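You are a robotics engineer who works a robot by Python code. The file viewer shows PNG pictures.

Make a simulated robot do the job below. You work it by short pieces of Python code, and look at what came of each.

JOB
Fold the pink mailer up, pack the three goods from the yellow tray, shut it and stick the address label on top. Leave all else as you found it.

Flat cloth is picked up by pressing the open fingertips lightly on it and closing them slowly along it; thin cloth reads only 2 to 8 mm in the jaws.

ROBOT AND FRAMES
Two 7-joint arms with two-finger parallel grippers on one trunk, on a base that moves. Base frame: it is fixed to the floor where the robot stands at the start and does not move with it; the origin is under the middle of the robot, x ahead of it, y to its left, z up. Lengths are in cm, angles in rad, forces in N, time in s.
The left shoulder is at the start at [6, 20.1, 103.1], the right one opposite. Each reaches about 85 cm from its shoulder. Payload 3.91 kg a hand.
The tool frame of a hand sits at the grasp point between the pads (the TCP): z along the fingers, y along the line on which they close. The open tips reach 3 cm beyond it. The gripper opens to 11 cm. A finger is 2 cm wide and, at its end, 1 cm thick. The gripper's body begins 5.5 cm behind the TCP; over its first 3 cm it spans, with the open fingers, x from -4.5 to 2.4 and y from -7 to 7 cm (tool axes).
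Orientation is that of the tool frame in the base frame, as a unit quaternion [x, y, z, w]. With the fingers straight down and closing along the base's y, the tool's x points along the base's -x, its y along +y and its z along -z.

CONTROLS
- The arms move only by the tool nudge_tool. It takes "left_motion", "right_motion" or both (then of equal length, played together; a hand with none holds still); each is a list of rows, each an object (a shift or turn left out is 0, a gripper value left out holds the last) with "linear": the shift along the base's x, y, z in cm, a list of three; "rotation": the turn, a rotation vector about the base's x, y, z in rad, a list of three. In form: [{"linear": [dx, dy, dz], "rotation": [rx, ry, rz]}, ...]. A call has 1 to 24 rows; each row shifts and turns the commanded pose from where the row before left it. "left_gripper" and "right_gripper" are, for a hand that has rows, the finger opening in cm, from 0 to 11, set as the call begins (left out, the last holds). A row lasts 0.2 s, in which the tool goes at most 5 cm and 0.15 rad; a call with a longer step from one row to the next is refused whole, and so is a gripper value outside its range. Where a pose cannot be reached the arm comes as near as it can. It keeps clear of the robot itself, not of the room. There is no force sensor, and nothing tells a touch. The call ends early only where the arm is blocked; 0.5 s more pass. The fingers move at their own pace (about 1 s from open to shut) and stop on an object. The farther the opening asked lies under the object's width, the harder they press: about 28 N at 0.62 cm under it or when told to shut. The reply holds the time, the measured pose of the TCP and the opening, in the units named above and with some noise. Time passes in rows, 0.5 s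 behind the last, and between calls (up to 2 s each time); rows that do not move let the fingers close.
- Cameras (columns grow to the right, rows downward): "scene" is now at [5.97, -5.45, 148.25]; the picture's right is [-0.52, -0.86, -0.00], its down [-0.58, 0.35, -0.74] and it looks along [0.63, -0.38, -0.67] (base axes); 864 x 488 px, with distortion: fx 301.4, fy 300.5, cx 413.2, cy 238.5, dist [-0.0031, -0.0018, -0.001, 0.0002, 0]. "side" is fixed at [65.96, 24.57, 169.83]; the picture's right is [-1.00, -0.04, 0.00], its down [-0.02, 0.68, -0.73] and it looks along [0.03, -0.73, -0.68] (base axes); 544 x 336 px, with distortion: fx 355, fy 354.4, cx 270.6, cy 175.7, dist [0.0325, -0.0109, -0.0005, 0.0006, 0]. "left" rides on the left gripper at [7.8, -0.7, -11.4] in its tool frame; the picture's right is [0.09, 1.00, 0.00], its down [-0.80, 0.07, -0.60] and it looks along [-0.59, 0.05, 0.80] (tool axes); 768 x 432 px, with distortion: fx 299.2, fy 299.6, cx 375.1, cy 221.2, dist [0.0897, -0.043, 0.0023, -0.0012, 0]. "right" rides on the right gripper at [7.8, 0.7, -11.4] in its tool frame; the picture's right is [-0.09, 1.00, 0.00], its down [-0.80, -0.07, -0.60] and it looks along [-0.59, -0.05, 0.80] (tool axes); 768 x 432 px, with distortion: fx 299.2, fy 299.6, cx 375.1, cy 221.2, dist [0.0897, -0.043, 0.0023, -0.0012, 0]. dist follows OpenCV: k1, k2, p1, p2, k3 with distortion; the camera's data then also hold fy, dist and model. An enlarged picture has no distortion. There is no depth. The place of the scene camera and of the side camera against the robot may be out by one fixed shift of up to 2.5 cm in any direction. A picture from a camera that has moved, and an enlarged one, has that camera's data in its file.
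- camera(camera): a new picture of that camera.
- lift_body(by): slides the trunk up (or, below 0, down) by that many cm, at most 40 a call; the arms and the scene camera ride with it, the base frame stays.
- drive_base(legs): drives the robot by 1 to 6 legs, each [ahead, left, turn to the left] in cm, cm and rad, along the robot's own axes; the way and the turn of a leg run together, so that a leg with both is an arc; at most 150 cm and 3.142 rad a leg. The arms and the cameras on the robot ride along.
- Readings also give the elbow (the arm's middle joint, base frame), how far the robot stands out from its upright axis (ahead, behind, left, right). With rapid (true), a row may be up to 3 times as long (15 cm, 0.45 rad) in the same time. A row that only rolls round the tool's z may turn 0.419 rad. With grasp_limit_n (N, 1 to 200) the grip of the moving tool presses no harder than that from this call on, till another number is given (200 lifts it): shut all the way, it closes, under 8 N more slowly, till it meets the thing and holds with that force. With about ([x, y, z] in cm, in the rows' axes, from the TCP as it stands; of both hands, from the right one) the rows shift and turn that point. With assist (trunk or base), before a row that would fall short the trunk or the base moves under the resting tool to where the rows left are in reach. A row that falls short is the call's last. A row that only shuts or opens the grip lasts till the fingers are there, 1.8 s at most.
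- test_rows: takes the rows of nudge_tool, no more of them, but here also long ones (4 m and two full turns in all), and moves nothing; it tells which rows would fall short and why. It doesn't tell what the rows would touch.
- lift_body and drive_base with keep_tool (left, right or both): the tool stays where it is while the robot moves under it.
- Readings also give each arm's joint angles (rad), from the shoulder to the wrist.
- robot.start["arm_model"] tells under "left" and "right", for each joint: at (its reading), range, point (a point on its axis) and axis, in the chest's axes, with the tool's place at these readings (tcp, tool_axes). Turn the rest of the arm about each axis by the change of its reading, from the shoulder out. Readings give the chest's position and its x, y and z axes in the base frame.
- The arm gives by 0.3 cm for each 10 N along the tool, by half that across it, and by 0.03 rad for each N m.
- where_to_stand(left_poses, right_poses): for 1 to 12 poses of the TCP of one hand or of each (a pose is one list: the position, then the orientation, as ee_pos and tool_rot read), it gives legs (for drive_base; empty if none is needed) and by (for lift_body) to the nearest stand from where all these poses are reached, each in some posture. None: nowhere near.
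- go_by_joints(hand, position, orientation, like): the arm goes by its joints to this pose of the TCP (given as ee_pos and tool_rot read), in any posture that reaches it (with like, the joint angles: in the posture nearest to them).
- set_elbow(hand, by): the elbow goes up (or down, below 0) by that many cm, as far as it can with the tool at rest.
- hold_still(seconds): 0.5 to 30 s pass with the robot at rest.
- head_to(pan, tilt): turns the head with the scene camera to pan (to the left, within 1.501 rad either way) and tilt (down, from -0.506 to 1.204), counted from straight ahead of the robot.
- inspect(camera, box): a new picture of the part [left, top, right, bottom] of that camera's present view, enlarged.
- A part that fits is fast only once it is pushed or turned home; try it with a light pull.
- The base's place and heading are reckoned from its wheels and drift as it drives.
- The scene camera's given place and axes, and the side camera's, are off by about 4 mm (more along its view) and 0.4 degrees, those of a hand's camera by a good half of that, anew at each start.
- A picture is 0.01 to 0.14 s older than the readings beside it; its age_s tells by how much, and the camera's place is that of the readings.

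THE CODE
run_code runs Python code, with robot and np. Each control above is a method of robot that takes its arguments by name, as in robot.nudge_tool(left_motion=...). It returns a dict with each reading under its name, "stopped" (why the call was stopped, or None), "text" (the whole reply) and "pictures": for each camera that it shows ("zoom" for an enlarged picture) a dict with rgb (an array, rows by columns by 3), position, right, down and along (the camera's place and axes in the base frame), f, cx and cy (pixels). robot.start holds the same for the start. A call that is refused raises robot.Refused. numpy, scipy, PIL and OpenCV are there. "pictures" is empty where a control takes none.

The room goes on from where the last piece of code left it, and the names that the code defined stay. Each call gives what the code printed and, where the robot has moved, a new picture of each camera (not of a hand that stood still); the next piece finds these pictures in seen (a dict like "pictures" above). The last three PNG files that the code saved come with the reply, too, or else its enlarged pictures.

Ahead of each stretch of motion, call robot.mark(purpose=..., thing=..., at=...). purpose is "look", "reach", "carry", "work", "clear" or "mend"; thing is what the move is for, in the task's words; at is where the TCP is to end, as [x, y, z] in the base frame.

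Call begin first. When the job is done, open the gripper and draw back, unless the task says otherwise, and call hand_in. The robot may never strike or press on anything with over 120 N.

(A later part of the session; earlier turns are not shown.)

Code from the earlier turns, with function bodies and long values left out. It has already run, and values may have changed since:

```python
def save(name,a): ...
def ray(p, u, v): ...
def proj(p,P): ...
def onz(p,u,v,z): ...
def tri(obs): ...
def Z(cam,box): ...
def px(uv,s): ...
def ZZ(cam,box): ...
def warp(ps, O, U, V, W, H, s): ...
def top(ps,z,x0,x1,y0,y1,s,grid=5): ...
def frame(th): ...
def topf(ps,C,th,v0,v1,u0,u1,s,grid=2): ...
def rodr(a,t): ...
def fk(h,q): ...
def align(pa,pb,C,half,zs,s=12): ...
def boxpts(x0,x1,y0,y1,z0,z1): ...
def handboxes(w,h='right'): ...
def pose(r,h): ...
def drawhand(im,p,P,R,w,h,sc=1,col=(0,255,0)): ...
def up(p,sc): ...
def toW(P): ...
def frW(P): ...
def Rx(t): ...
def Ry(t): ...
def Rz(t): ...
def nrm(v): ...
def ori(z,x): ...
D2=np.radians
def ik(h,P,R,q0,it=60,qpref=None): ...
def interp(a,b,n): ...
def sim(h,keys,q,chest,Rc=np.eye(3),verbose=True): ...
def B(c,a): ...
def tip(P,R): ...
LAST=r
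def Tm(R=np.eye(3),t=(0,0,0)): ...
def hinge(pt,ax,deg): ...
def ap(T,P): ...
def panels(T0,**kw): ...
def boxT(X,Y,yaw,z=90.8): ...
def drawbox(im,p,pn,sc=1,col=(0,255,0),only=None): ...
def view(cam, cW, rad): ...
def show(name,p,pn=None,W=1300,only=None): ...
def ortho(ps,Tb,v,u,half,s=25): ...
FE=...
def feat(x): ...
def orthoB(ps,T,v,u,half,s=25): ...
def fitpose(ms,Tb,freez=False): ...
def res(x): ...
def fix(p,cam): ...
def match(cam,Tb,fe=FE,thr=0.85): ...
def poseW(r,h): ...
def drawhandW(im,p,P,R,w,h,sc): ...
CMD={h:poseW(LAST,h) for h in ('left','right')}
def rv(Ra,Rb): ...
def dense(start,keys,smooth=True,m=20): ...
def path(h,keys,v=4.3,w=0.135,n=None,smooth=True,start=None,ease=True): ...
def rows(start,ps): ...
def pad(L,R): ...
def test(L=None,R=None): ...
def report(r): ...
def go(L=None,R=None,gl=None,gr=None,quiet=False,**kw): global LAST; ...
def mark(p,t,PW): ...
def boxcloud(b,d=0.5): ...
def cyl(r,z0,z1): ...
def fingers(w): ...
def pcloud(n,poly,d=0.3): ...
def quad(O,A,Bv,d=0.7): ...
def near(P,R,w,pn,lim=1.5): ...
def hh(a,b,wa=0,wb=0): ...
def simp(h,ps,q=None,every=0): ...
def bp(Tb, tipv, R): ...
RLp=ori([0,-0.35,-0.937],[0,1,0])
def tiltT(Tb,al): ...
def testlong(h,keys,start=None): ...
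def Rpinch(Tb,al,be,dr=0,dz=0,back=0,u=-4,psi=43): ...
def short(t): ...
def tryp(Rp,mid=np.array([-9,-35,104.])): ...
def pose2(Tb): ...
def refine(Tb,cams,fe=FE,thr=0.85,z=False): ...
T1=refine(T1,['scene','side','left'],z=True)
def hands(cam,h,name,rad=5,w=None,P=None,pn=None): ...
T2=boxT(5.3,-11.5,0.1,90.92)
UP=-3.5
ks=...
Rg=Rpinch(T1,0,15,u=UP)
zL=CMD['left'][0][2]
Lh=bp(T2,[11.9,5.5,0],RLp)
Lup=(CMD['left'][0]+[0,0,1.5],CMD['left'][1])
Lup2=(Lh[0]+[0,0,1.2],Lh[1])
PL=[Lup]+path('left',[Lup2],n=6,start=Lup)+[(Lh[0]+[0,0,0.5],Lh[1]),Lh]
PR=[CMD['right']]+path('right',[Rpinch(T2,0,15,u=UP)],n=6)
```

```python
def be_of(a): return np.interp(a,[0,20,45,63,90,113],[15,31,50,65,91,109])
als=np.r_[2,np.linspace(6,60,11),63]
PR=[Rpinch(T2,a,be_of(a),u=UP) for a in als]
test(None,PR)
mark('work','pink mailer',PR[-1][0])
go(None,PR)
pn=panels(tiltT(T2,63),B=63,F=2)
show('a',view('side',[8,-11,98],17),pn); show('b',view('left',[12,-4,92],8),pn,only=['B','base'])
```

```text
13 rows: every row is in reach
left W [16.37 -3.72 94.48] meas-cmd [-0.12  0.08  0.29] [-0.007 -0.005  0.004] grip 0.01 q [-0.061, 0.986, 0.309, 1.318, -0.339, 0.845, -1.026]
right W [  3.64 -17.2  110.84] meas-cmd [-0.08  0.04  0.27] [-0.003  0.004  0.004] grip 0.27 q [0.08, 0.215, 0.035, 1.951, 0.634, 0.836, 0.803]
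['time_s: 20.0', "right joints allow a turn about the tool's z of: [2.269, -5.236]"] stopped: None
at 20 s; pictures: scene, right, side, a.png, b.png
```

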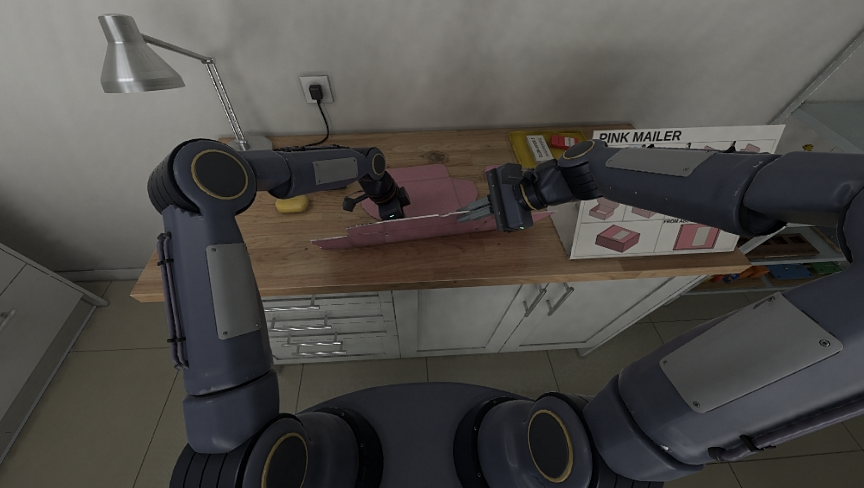

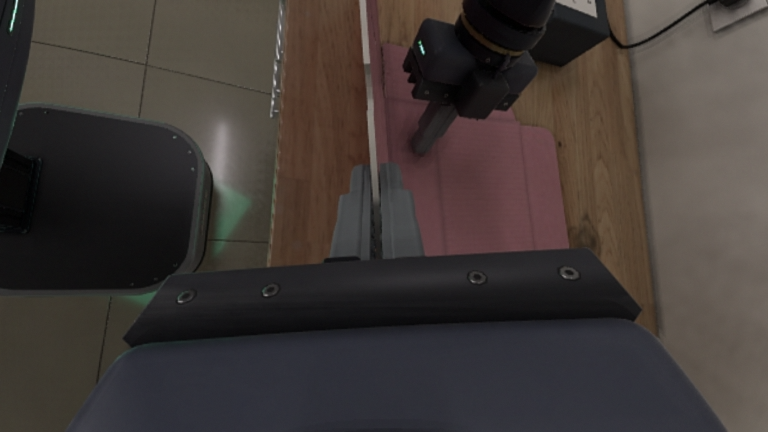

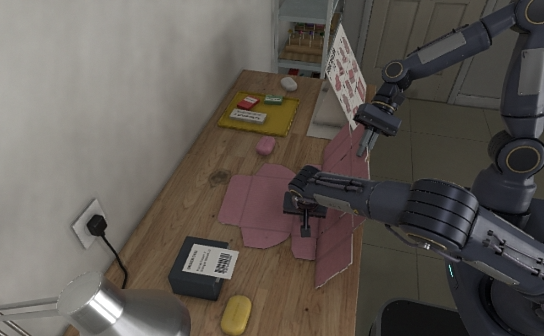

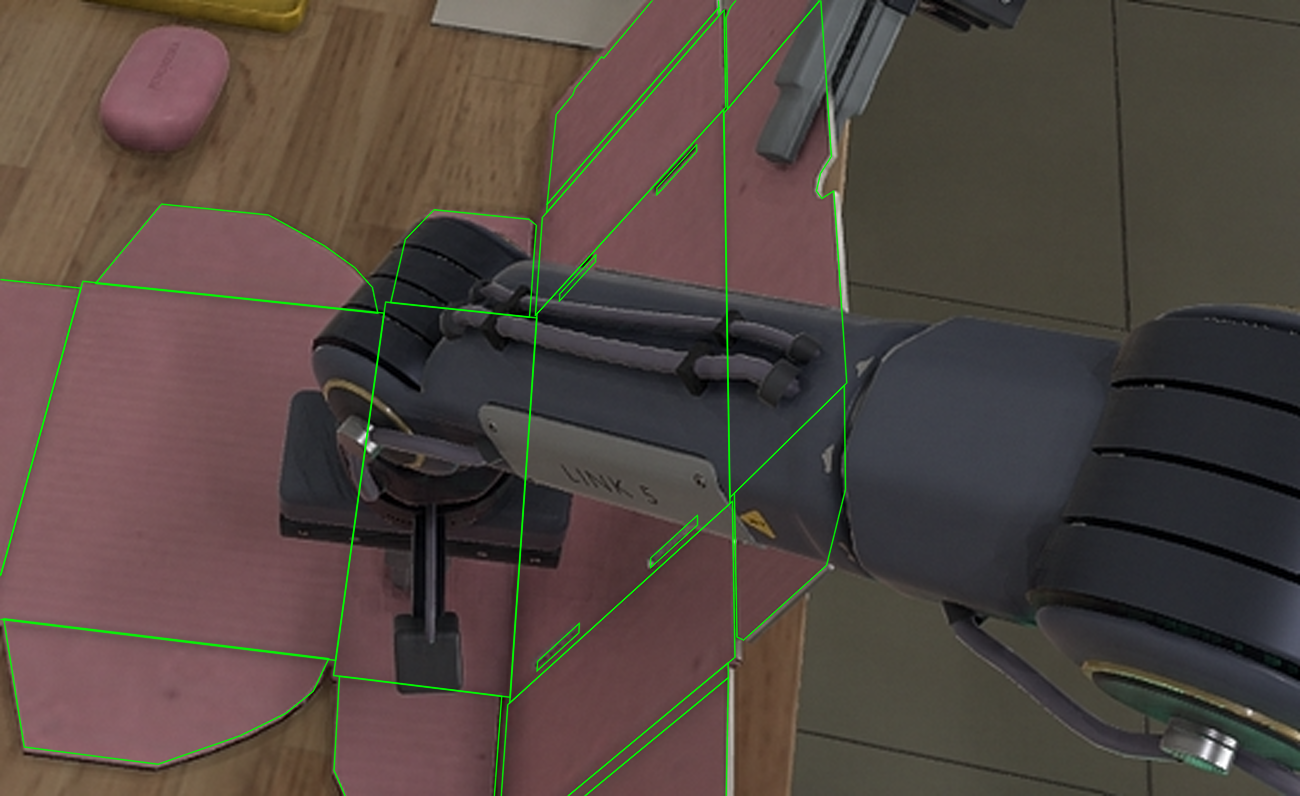

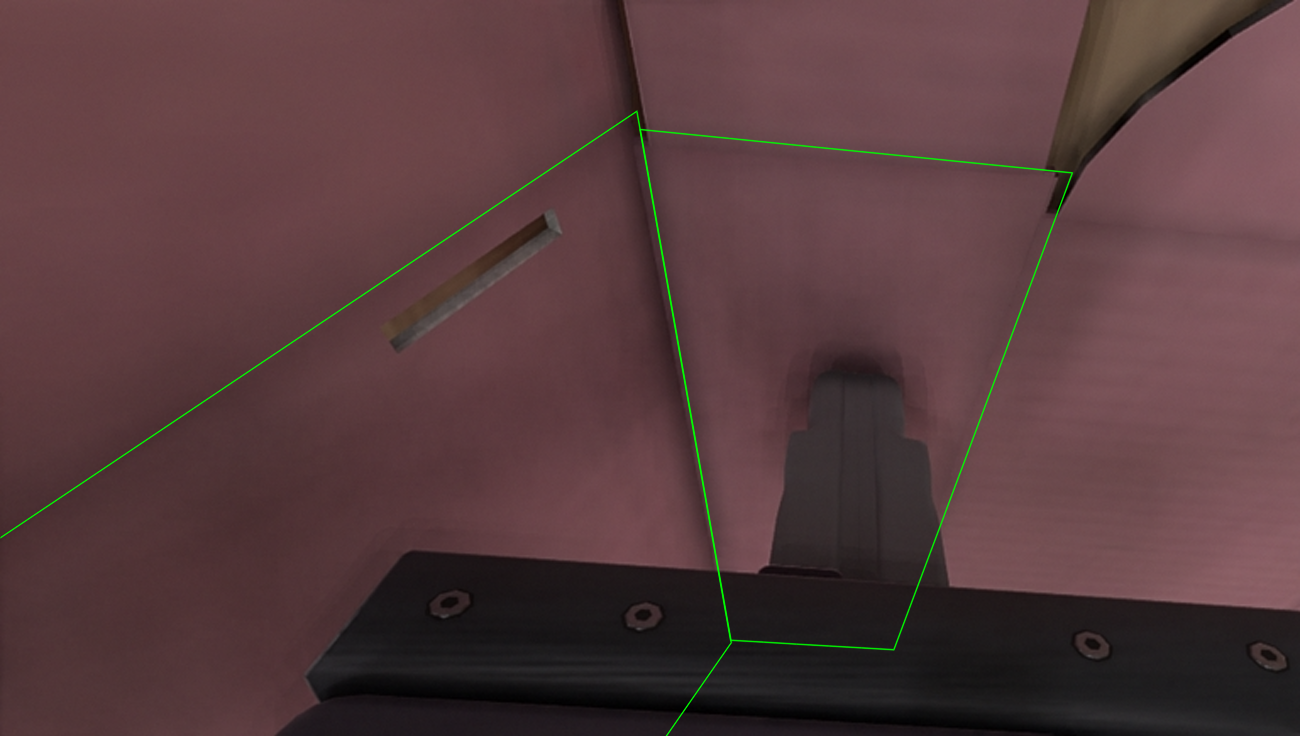

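```python
Re_L=ori([0,-0.6,-0.8],[0,1,0])
Lw=(np.array([15.5,25,106.])-3*Re_L[:,2],Re_L)
c=CMD['left']
PL=path('left',[(c[0]+[1.0,2.5,9],c[1]),(c[0]+[2.0,11,19],c[1]),(np.array([17.5,21,113.]),Re_L),Lw],n=14)
als=[65,67,69,71,73.5,76,79,83,88,94,100,106,111,113]
PR=[Rpinch(T2,a,be_of(a),u=UP,dz=-0.12) for a in als]
for l,r_,a in zip(PL,PR,als):
    print(a,l[0].round(0),near(*l,0,panels(tiltT(T2,a),B=a,F=be_of(a)-a),3),hh(l,r_),[x for x in near(*r_,0,None)])
simp('left',PL,every=3); simp('right',PR); test(PL,PR)
```

```text
65 [17. -3. 96.] ['body-base 3.0', 'fing-B 2.3', 'fing-lid 2.9', 'fing-TABLE 2.6'] 12.9 []
67 [ 17.  -3. 100.] [] 12.6 []
69 [ 17.  -1. 103.] [] 12.8 []
71 [ 18.   0. 106.] [] 13.9 []
73.5 [ 18.   2. 109.] [] 15.9 []
76 [ 18.   4. 112.] [] 17.8 []
79 [ 18.   7. 113.] [] 19.9 []
83 [ 18.  10. 113.] [] 22.4 []
88 [ 18.  14. 113.] [] 25.0 []
94 [ 18.  17. 113.] [] 27.9 []
100 [ 18.  20. 113.] [] 31.0 []
106 [ 17.  24. 112.] [] 33.8 []
111 [ 16.  26. 110.] [] 36.2 []
113 [ 16.  27. 108.] [] 37.3 []
    0 [-0.07  0.97  0.31  1.28 -0.33  0.91 -1.03] elb [ -7.  20. 129.] wr [ 16.   4. 116.]
    3 [-0.06  0.84  0.35  1.17 -0.29  1.15 -1.07] elb [-10.  22. 132.] wr [ 17.   7. 125.]
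    6 [ 0.01  0.74  0.37  1.02 -0.26  1.38 -1.17] elb [-12.  24. 134.] wr [ 18.  14. 132.]
    9 [ 0.32  0.72  0.46  0.98 -0.09  1.47 -1.5 ] elb [-13.  31. 132.] wr [ 18.  28. 130.]
    12 [ 0.53  0.75  0.48  0.97 -0.03  1.53 -1.73] elb [-15.  35. 130.] wr [ 16.  38. 126.]
left n 14 err 0.00 marg 0.45 q [ 0.56  0.75  0.48  0.99 -0.03  1.52 -1.76] elb [-15.  35. 130.] wr [ 15.  39. 125.]
right n 14 err 0.00 marg 0.08 q [-0.02  1.16  0.01  0.34  0.41  1.93  1.78] elb [ -3. -29. 123.] wr [ 28. -29. 125.]
14 rows: every row is in reach
at 20 s; pictures: scene, side
```

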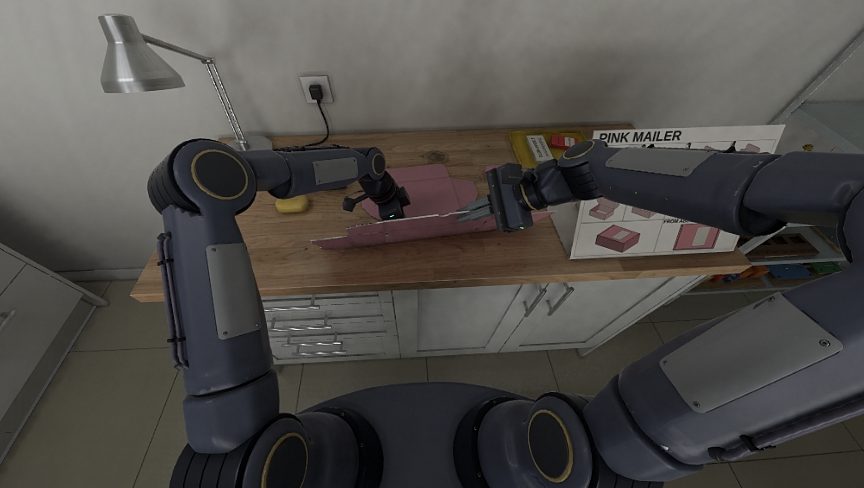

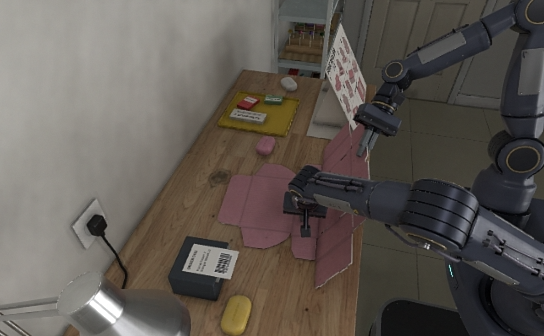

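```python
def be_of(a): return np.interp(a,[0,20,45,63,90,113],[15,31,50,65,90,106])
als=[65,67,69,71,73.5,76,79,83,88,94,100,106,110,112]
PR=[Rpinch(T2,a,be_of(a),u=UP,dz=-0.12) for a in als]
mark('work','pink mailer',PR[-1][0])
go(PL,PR)
pn=panels(tiltT(T2,112),B=112,F=be_of(112)-112)
show('a',view('side',[18,-11,98],17),pn); show('b',view('scene',[16,-11,98],17),pn)
```

```text
left W [ 15.39  26.81 108.43] meas-cmd [-0.11  0.01  0.03] [-0.003  0.004  0.001] grip 0.01 q [0.56, 0.74, 0.473, 1.004, -0.023, 1.515, -1.759]
right W [ 20.93 -15.17 112.51] meas-cmd [-0.01  0.34  1.11] [ 0.    -0.003  0.005] grip 0.27 q [-0.042, 1.047, -0.051, 0.524, 0.45, 1.824, 1.693]
['time_s: 24.0', "left joints allow a turn about the tool's z of: [1.396, -5.061]", "right joints allow a turn about the tool's z of: [1.396, -4.887]"] stopped: None
at 24 s; pictures: scene, right, left, side, a.png, b.png
```

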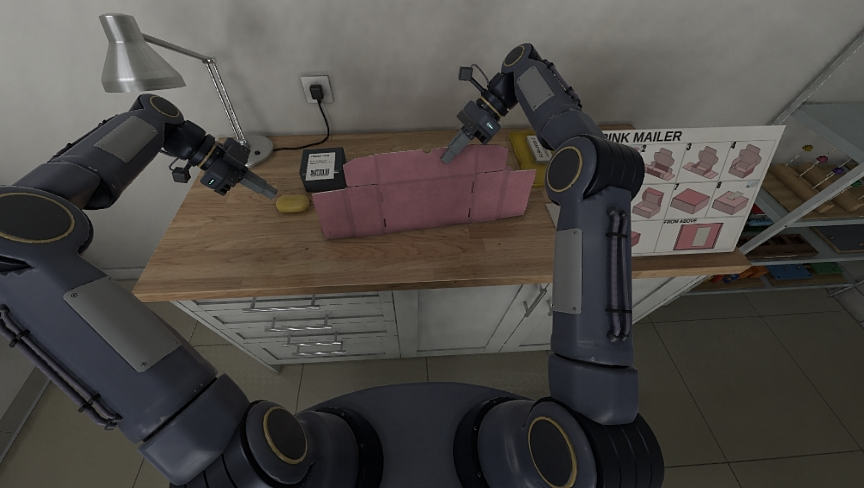

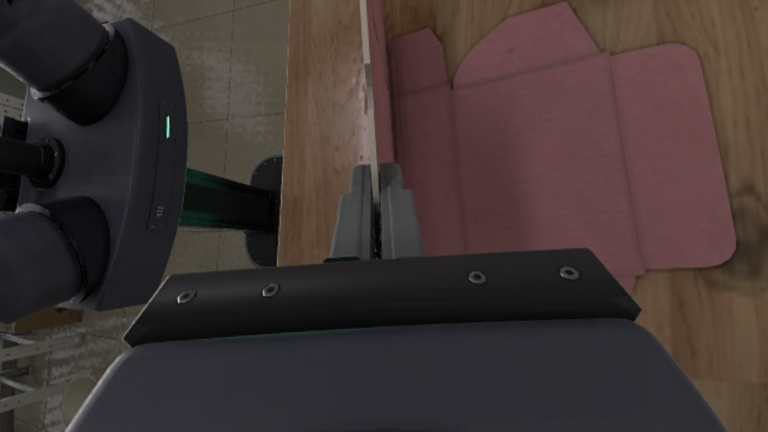

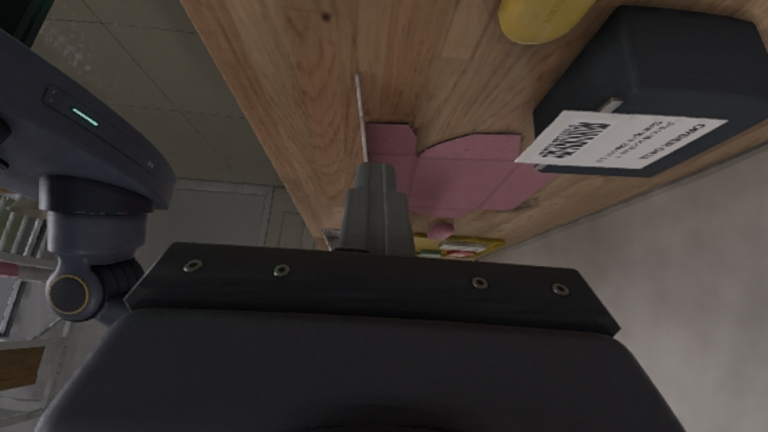

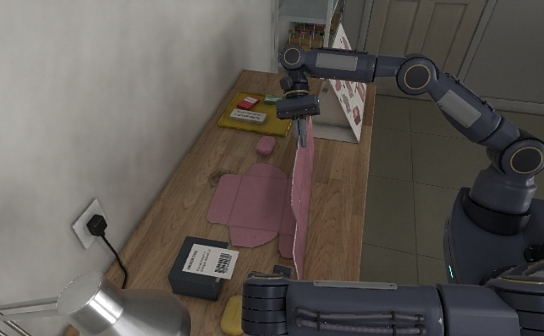

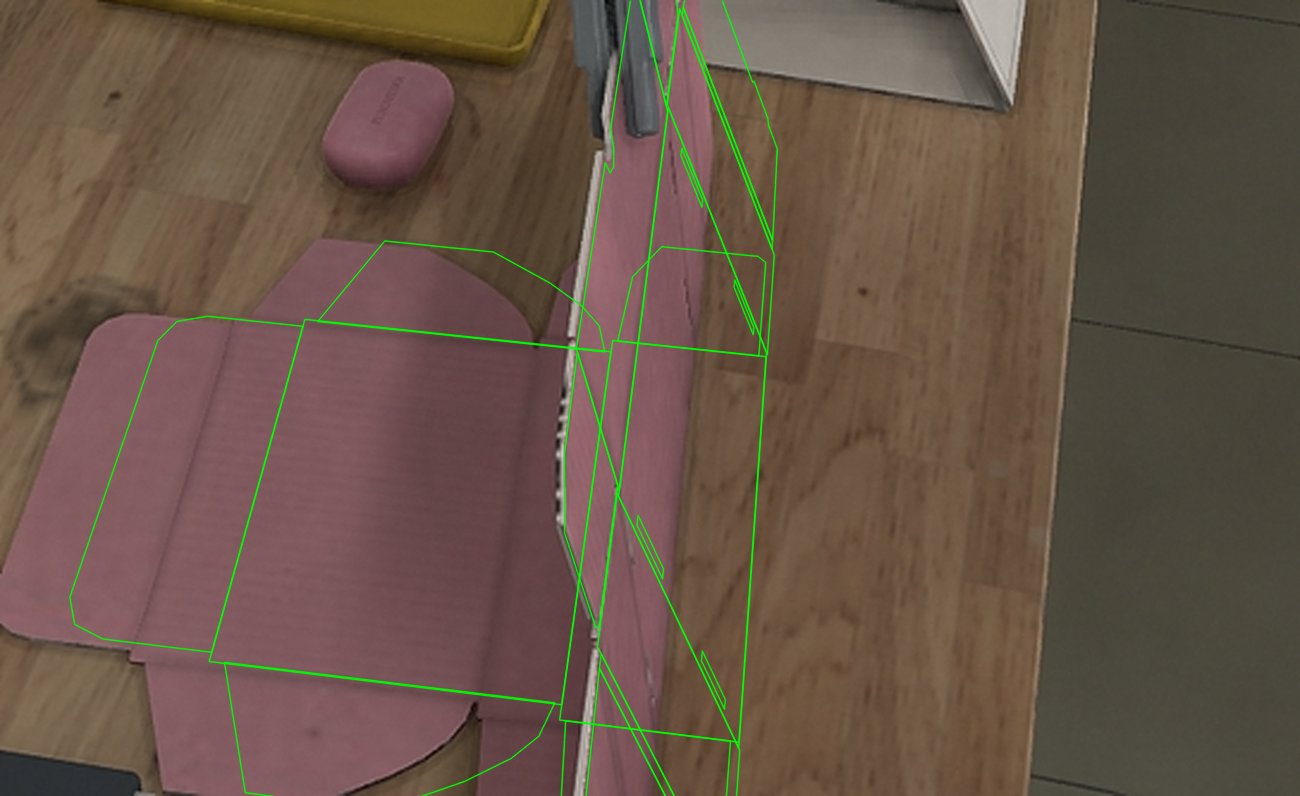

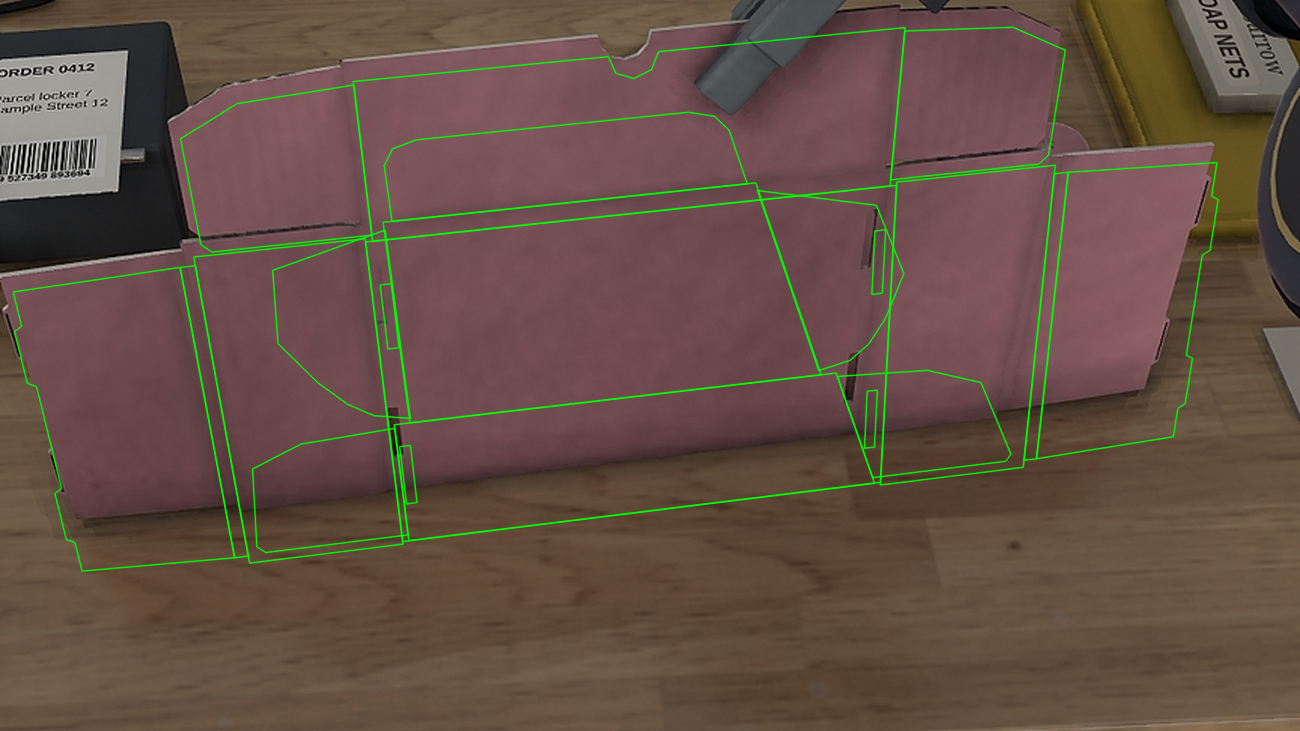

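```python
Tg=T2.copy(); Tg[0,3]+=3.4; Tg[1,3]+=0.3
LF=[(15.1,11.5),(15.1,-11.5),(13.5,18),(27.1,17),(27.1,-17),(36,9.5),(36,-9.5),(30,10.7),(30,-10.7)]
T2b=refine(Tg,['side','right','left'],fe=LF)
P,R=poseW(LAST,'right')
tipb=ap(np.linalg.inv(T2b),P+3*R[:,2]); yb=T2b[:3,:3].T@R[:,1]; print(tipb,yb)
be=np.degrees(np.arctan2(yb[0],yb[2])); rad=np.array([-np.cos(D2(be)),0,np.sin(D2(be))]); fc=tipb-4.55*rad
d=fc-np.array([7.65,0,-0.09]); al=np.degrees(np.arctan2(d[2],-d[0])); print('beta',be,'alpha',al,'strut',np.hypot(d[0],d[2]))
pn=panels(tiltT(T2b,al),B=al,F=be-al); show('a',view('scene',[16,-11,98],17),pn,only=['base','F','oL','oR','iL','iR','feL','feR'])
for a,b in ((106,102),(110,102),(112,100),(115,100)): print(a,b,short(testlong('right',[Rpinch(T2b,a,b,u=UP)])))
```

```text
side 8 (array([  8.67, -10.87,  90.92]), 0.11) 0.013
right 6 (array([  8.5 , -10.82,  90.92]), 0.1118) 0.033
left 5 (array([  8.56, -11.76,  90.92]), 0.1134) 0.038
all (array([  8.55, -10.92,  90.92]), 0.1124) 0.139
[11.25905899 -3.55796891 19.4721466 ] [ 0.96531631 -0.00701519 -0.2609889 ]
beta 105.12912913502717 alpha 99.06948478172198 strut 15.3619053708829
106 102 every row is in reach
110 102 every row is in reach
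112 100 every row is in reach
115 100 every row is in reach
at 24 s; pictures: scene, side, a.png
```

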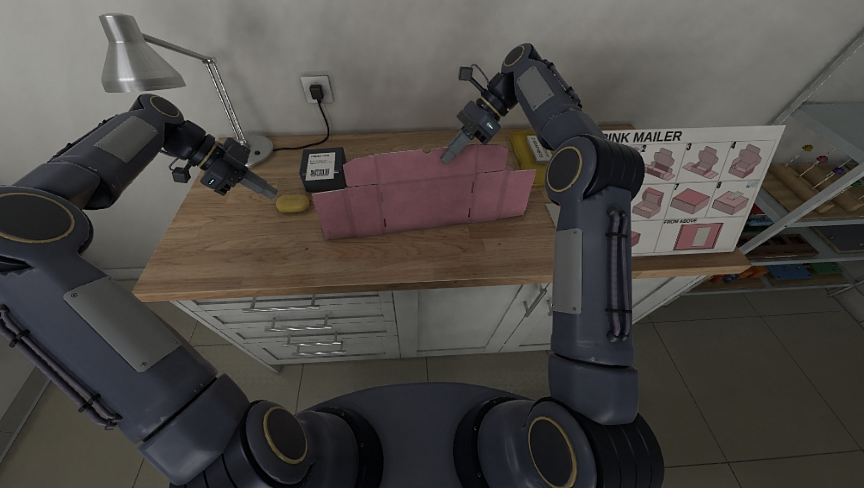

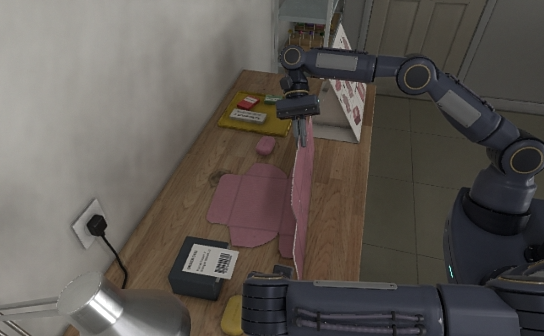

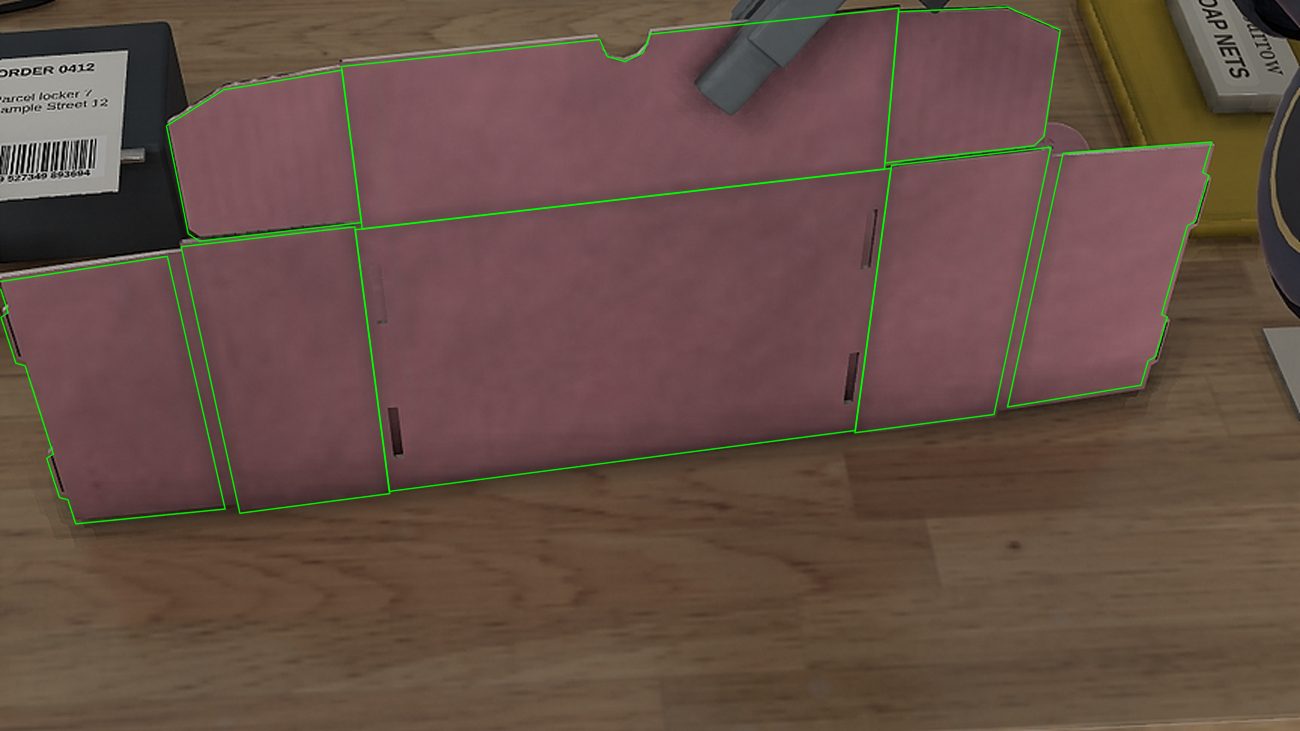

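```python
T2b=boxT(8.6,-10.95,0.11,90.92)
PR=[Rpinch(T2b,a,b,u=UP,dz=dz) for a,b,dz in ((100,104,-0.45),(104,103,-0.38),(108,102,-0.38),(111,101,-0.38),(113,101,-0.38),(113,101,-0.38),
   (110,101,-0.3),(105,101,-0.25),(98,101,-0.2),(90,101,-0.15),(81,102,-0.1),(72,103,-0.1),(63,104,-0.1),(54,105,-0.1),(46,106,-0.1),(40,107,-0.1))]
test(None,PR)
mark('work','pink mailer',PR[-1][0])
go(None,PR)
pn=panels(tiltT(T2b,40),B=88,F=67)
show('a',view('side',[16,-11,100],19),pn)
```

```text
16 rows: every row is in reach
left W [ 15.41  26.84 108.45] meas-cmd [-0.09  0.04  0.05] [-0.003  0.004  0.001] grip 0.01 q [0.56, 0.738, 0.475, 1.007, -0.023, 1.513, -1.759]
right W [  7.04 -16.44 107.29] meas-cmd [-0.09  0.25  0.28] [ 0.001 -0.003 -0.001] grip 0.27 q [-0.026, 0.625, -0.072, 1.456, 0.422, 1.407, 1.452]
['time_s: 27.7', "right joints allow a turn about the tool's z of: [1.745, -5.585]"] stopped: None
at 28 s; pictures: scene, right, side, a.png
```

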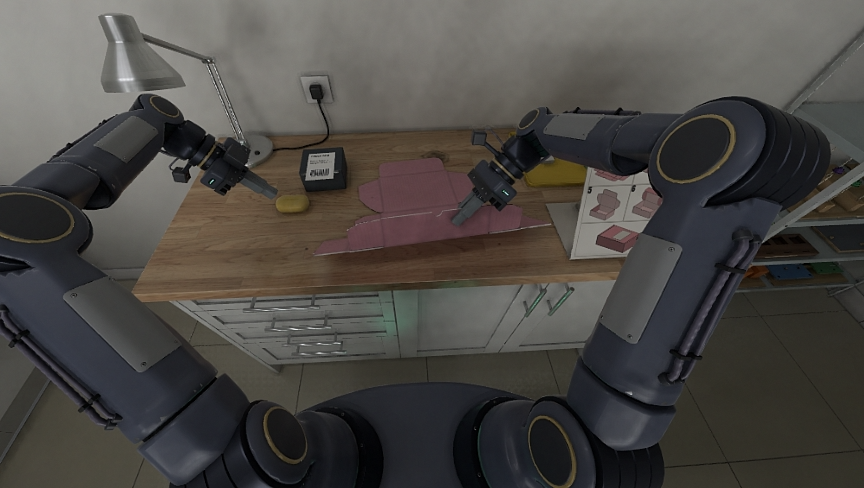

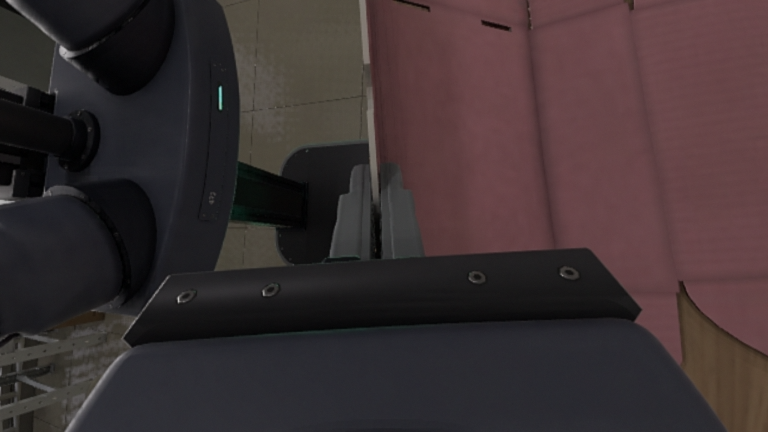

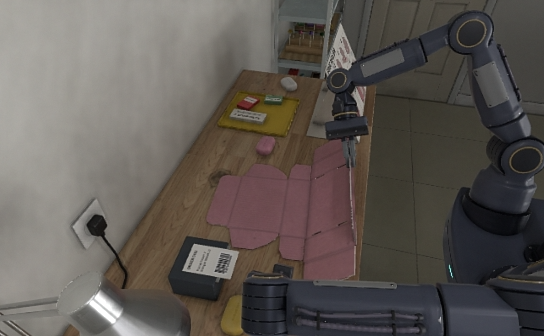

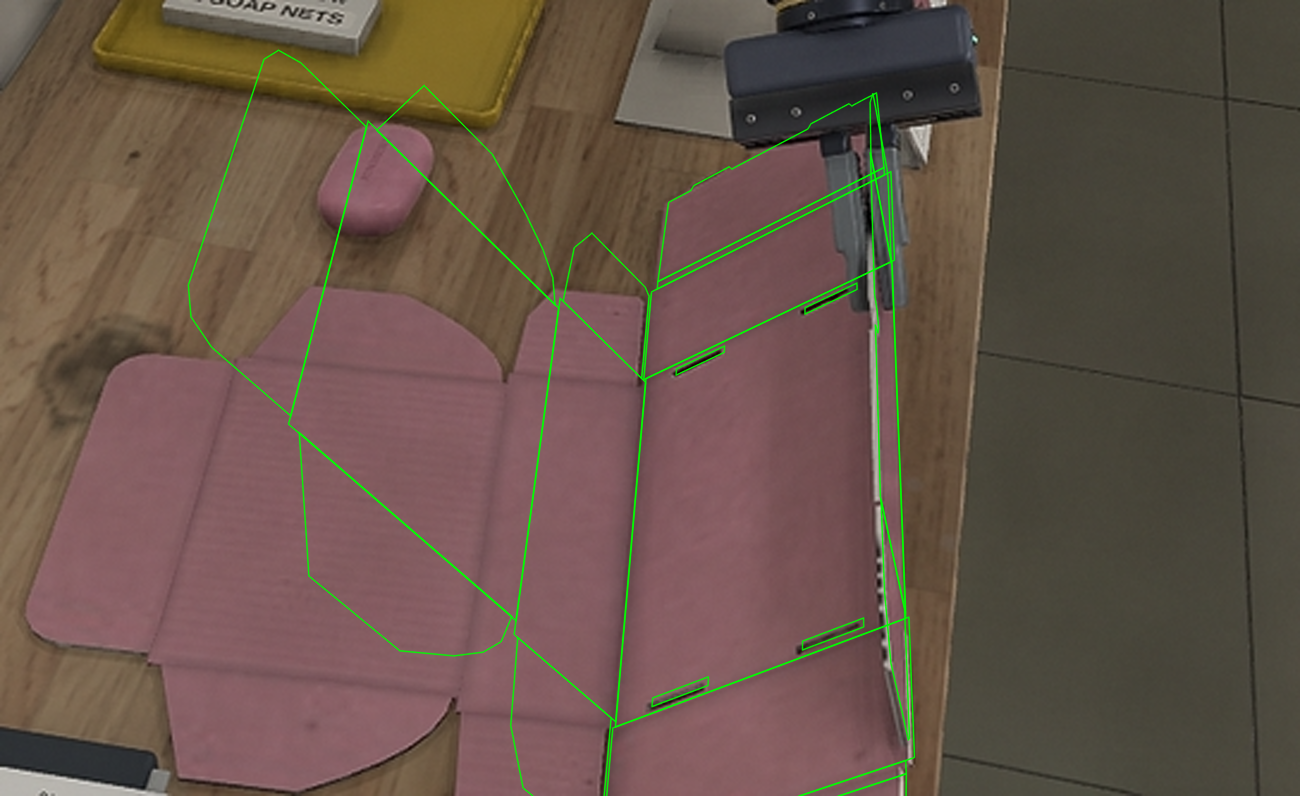

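```python
pn=panels(tiltT(T2b,40),B=40,F=67)
show('a',view('side',[26,-5,92],11),pn); show('b',view('left',[24,2,92],9),pn,only=['B','lid','beL','wL','tuck','oL','iL']); show('c',view('side',[6,5,100],9),pn)
```

```text
at 28 s; pictures: a.png, b.png, c.png
```

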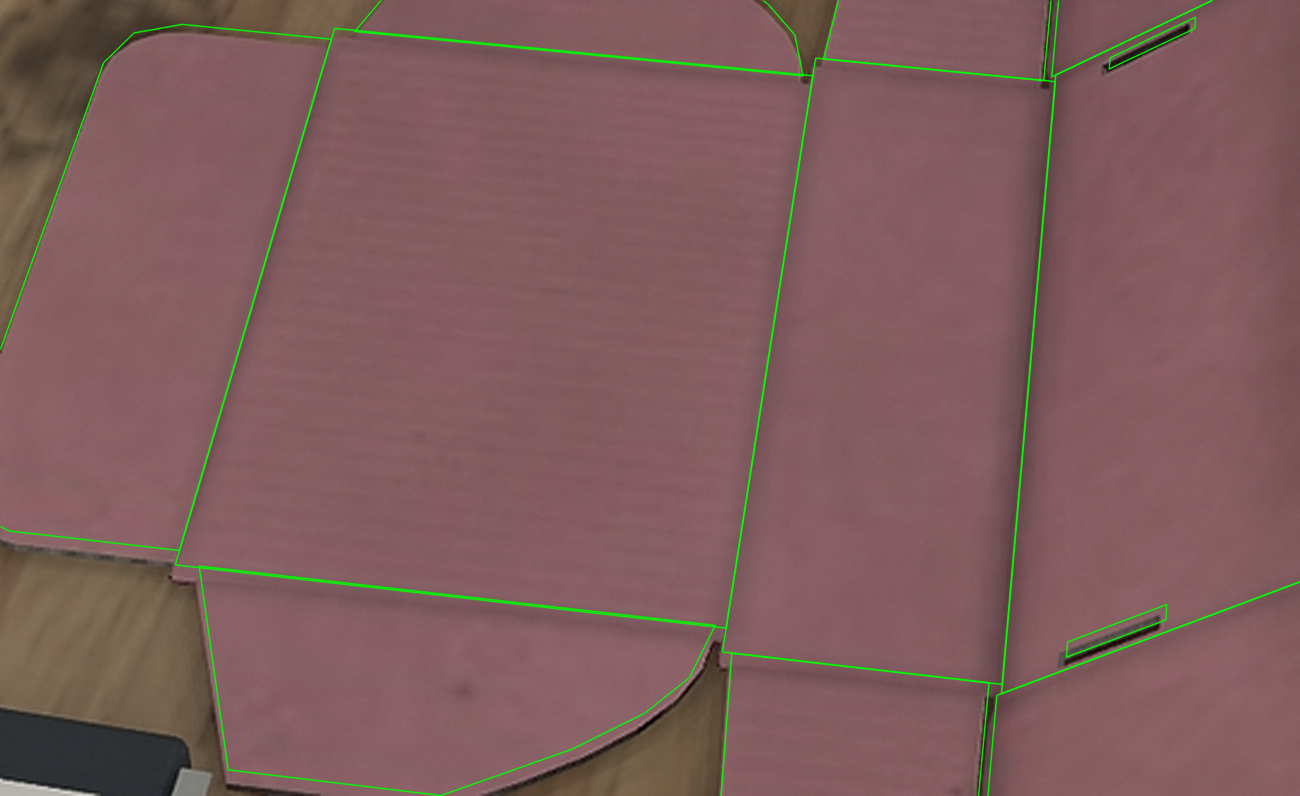

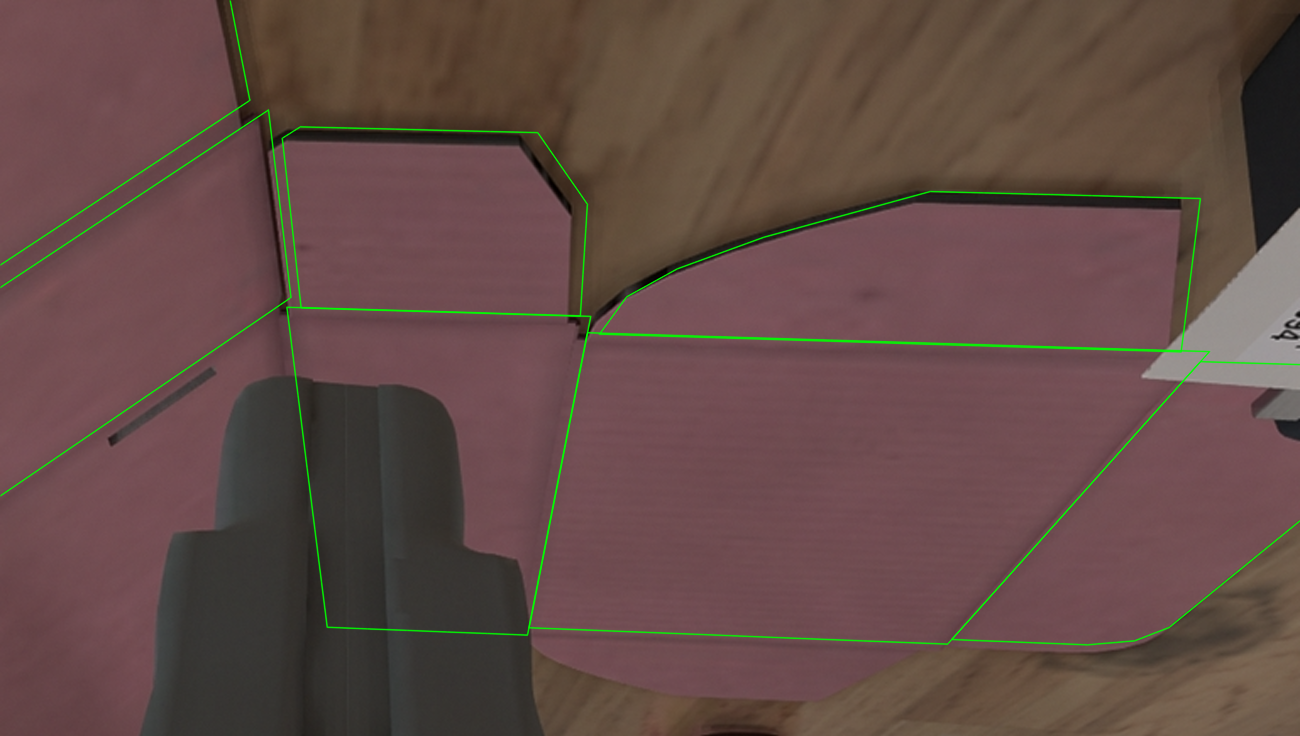

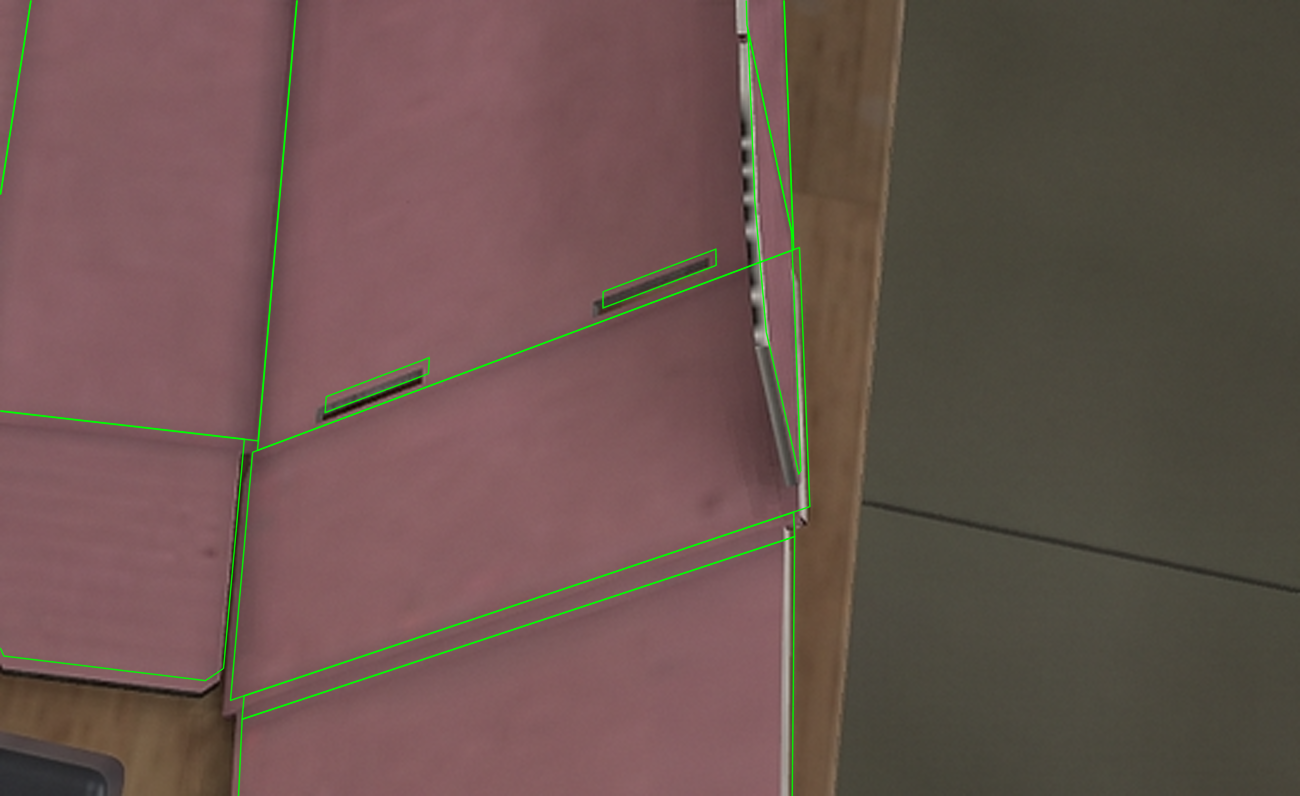

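```python
T3=boxT(5.0,-8.0,0,90.92)
def Tmix(Ta,Tb,s):
    pa,ya=pose2(Ta); pb,yb=pose2(Tb); p=Ta[:3,3]+(Tb[:3,3]-Ta[:3,3])*s; return boxT(p[0],p[1],ya+(yb-ya)*s,p[2])
PR=[Rpinch(Tmix(T2b,T3,s),a,b,u=UP,dz=-0.1) for a,b,s in ((37,108,.06),(32,109,.18),(26,110,.35),(20,111,.52),(14,112,.7),(9,113,.85),(4.5,114,.96),(1.5,115,1),(0,115,1))]
test(None,PR); print(near(*PR[-1],0.3,panels(T3,F=115,B=45),3))
mark('work','pink mailer',PR[-1][0])
go(None,PR)
pn=panels(T3,B=0,F=115)
show('a',view('side',[16,-8,95],19),pn); show('b',view('left',[20,5,94],11),pn,only=['B','lid','beL','wL','tuck','oL','iL'])
```

```text
9 rows: every row is in reach
['body-F 1.3', 'body-feR 0.8', 'fing-base 2.8', 'fing-F 0.1', 'fing-feR 2.9']
left W [ 15.4   26.84 108.45] meas-cmd [-0.1   0.04  0.05] [-0.003  0.004  0.001] grip 0.01 q [0.56, 0.738, 0.475, 1.009, -0.023, 1.513, -1.759]
right W [  0.17 -13.42  97.07] meas-cmd [-0.03  0.13  0.23] [ 0.001 -0.003 -0.   ] grip 0.28 q [0.0, 0.7, -0.079, 1.789, 0.518, 1.086, 1.391]
['time_s: 29.9', "right joints allow a turn about the tool's z of: [1.92, -5.76]"] stopped: None
at 30 s; pictures: scene, right, side, a.png, b.png
```

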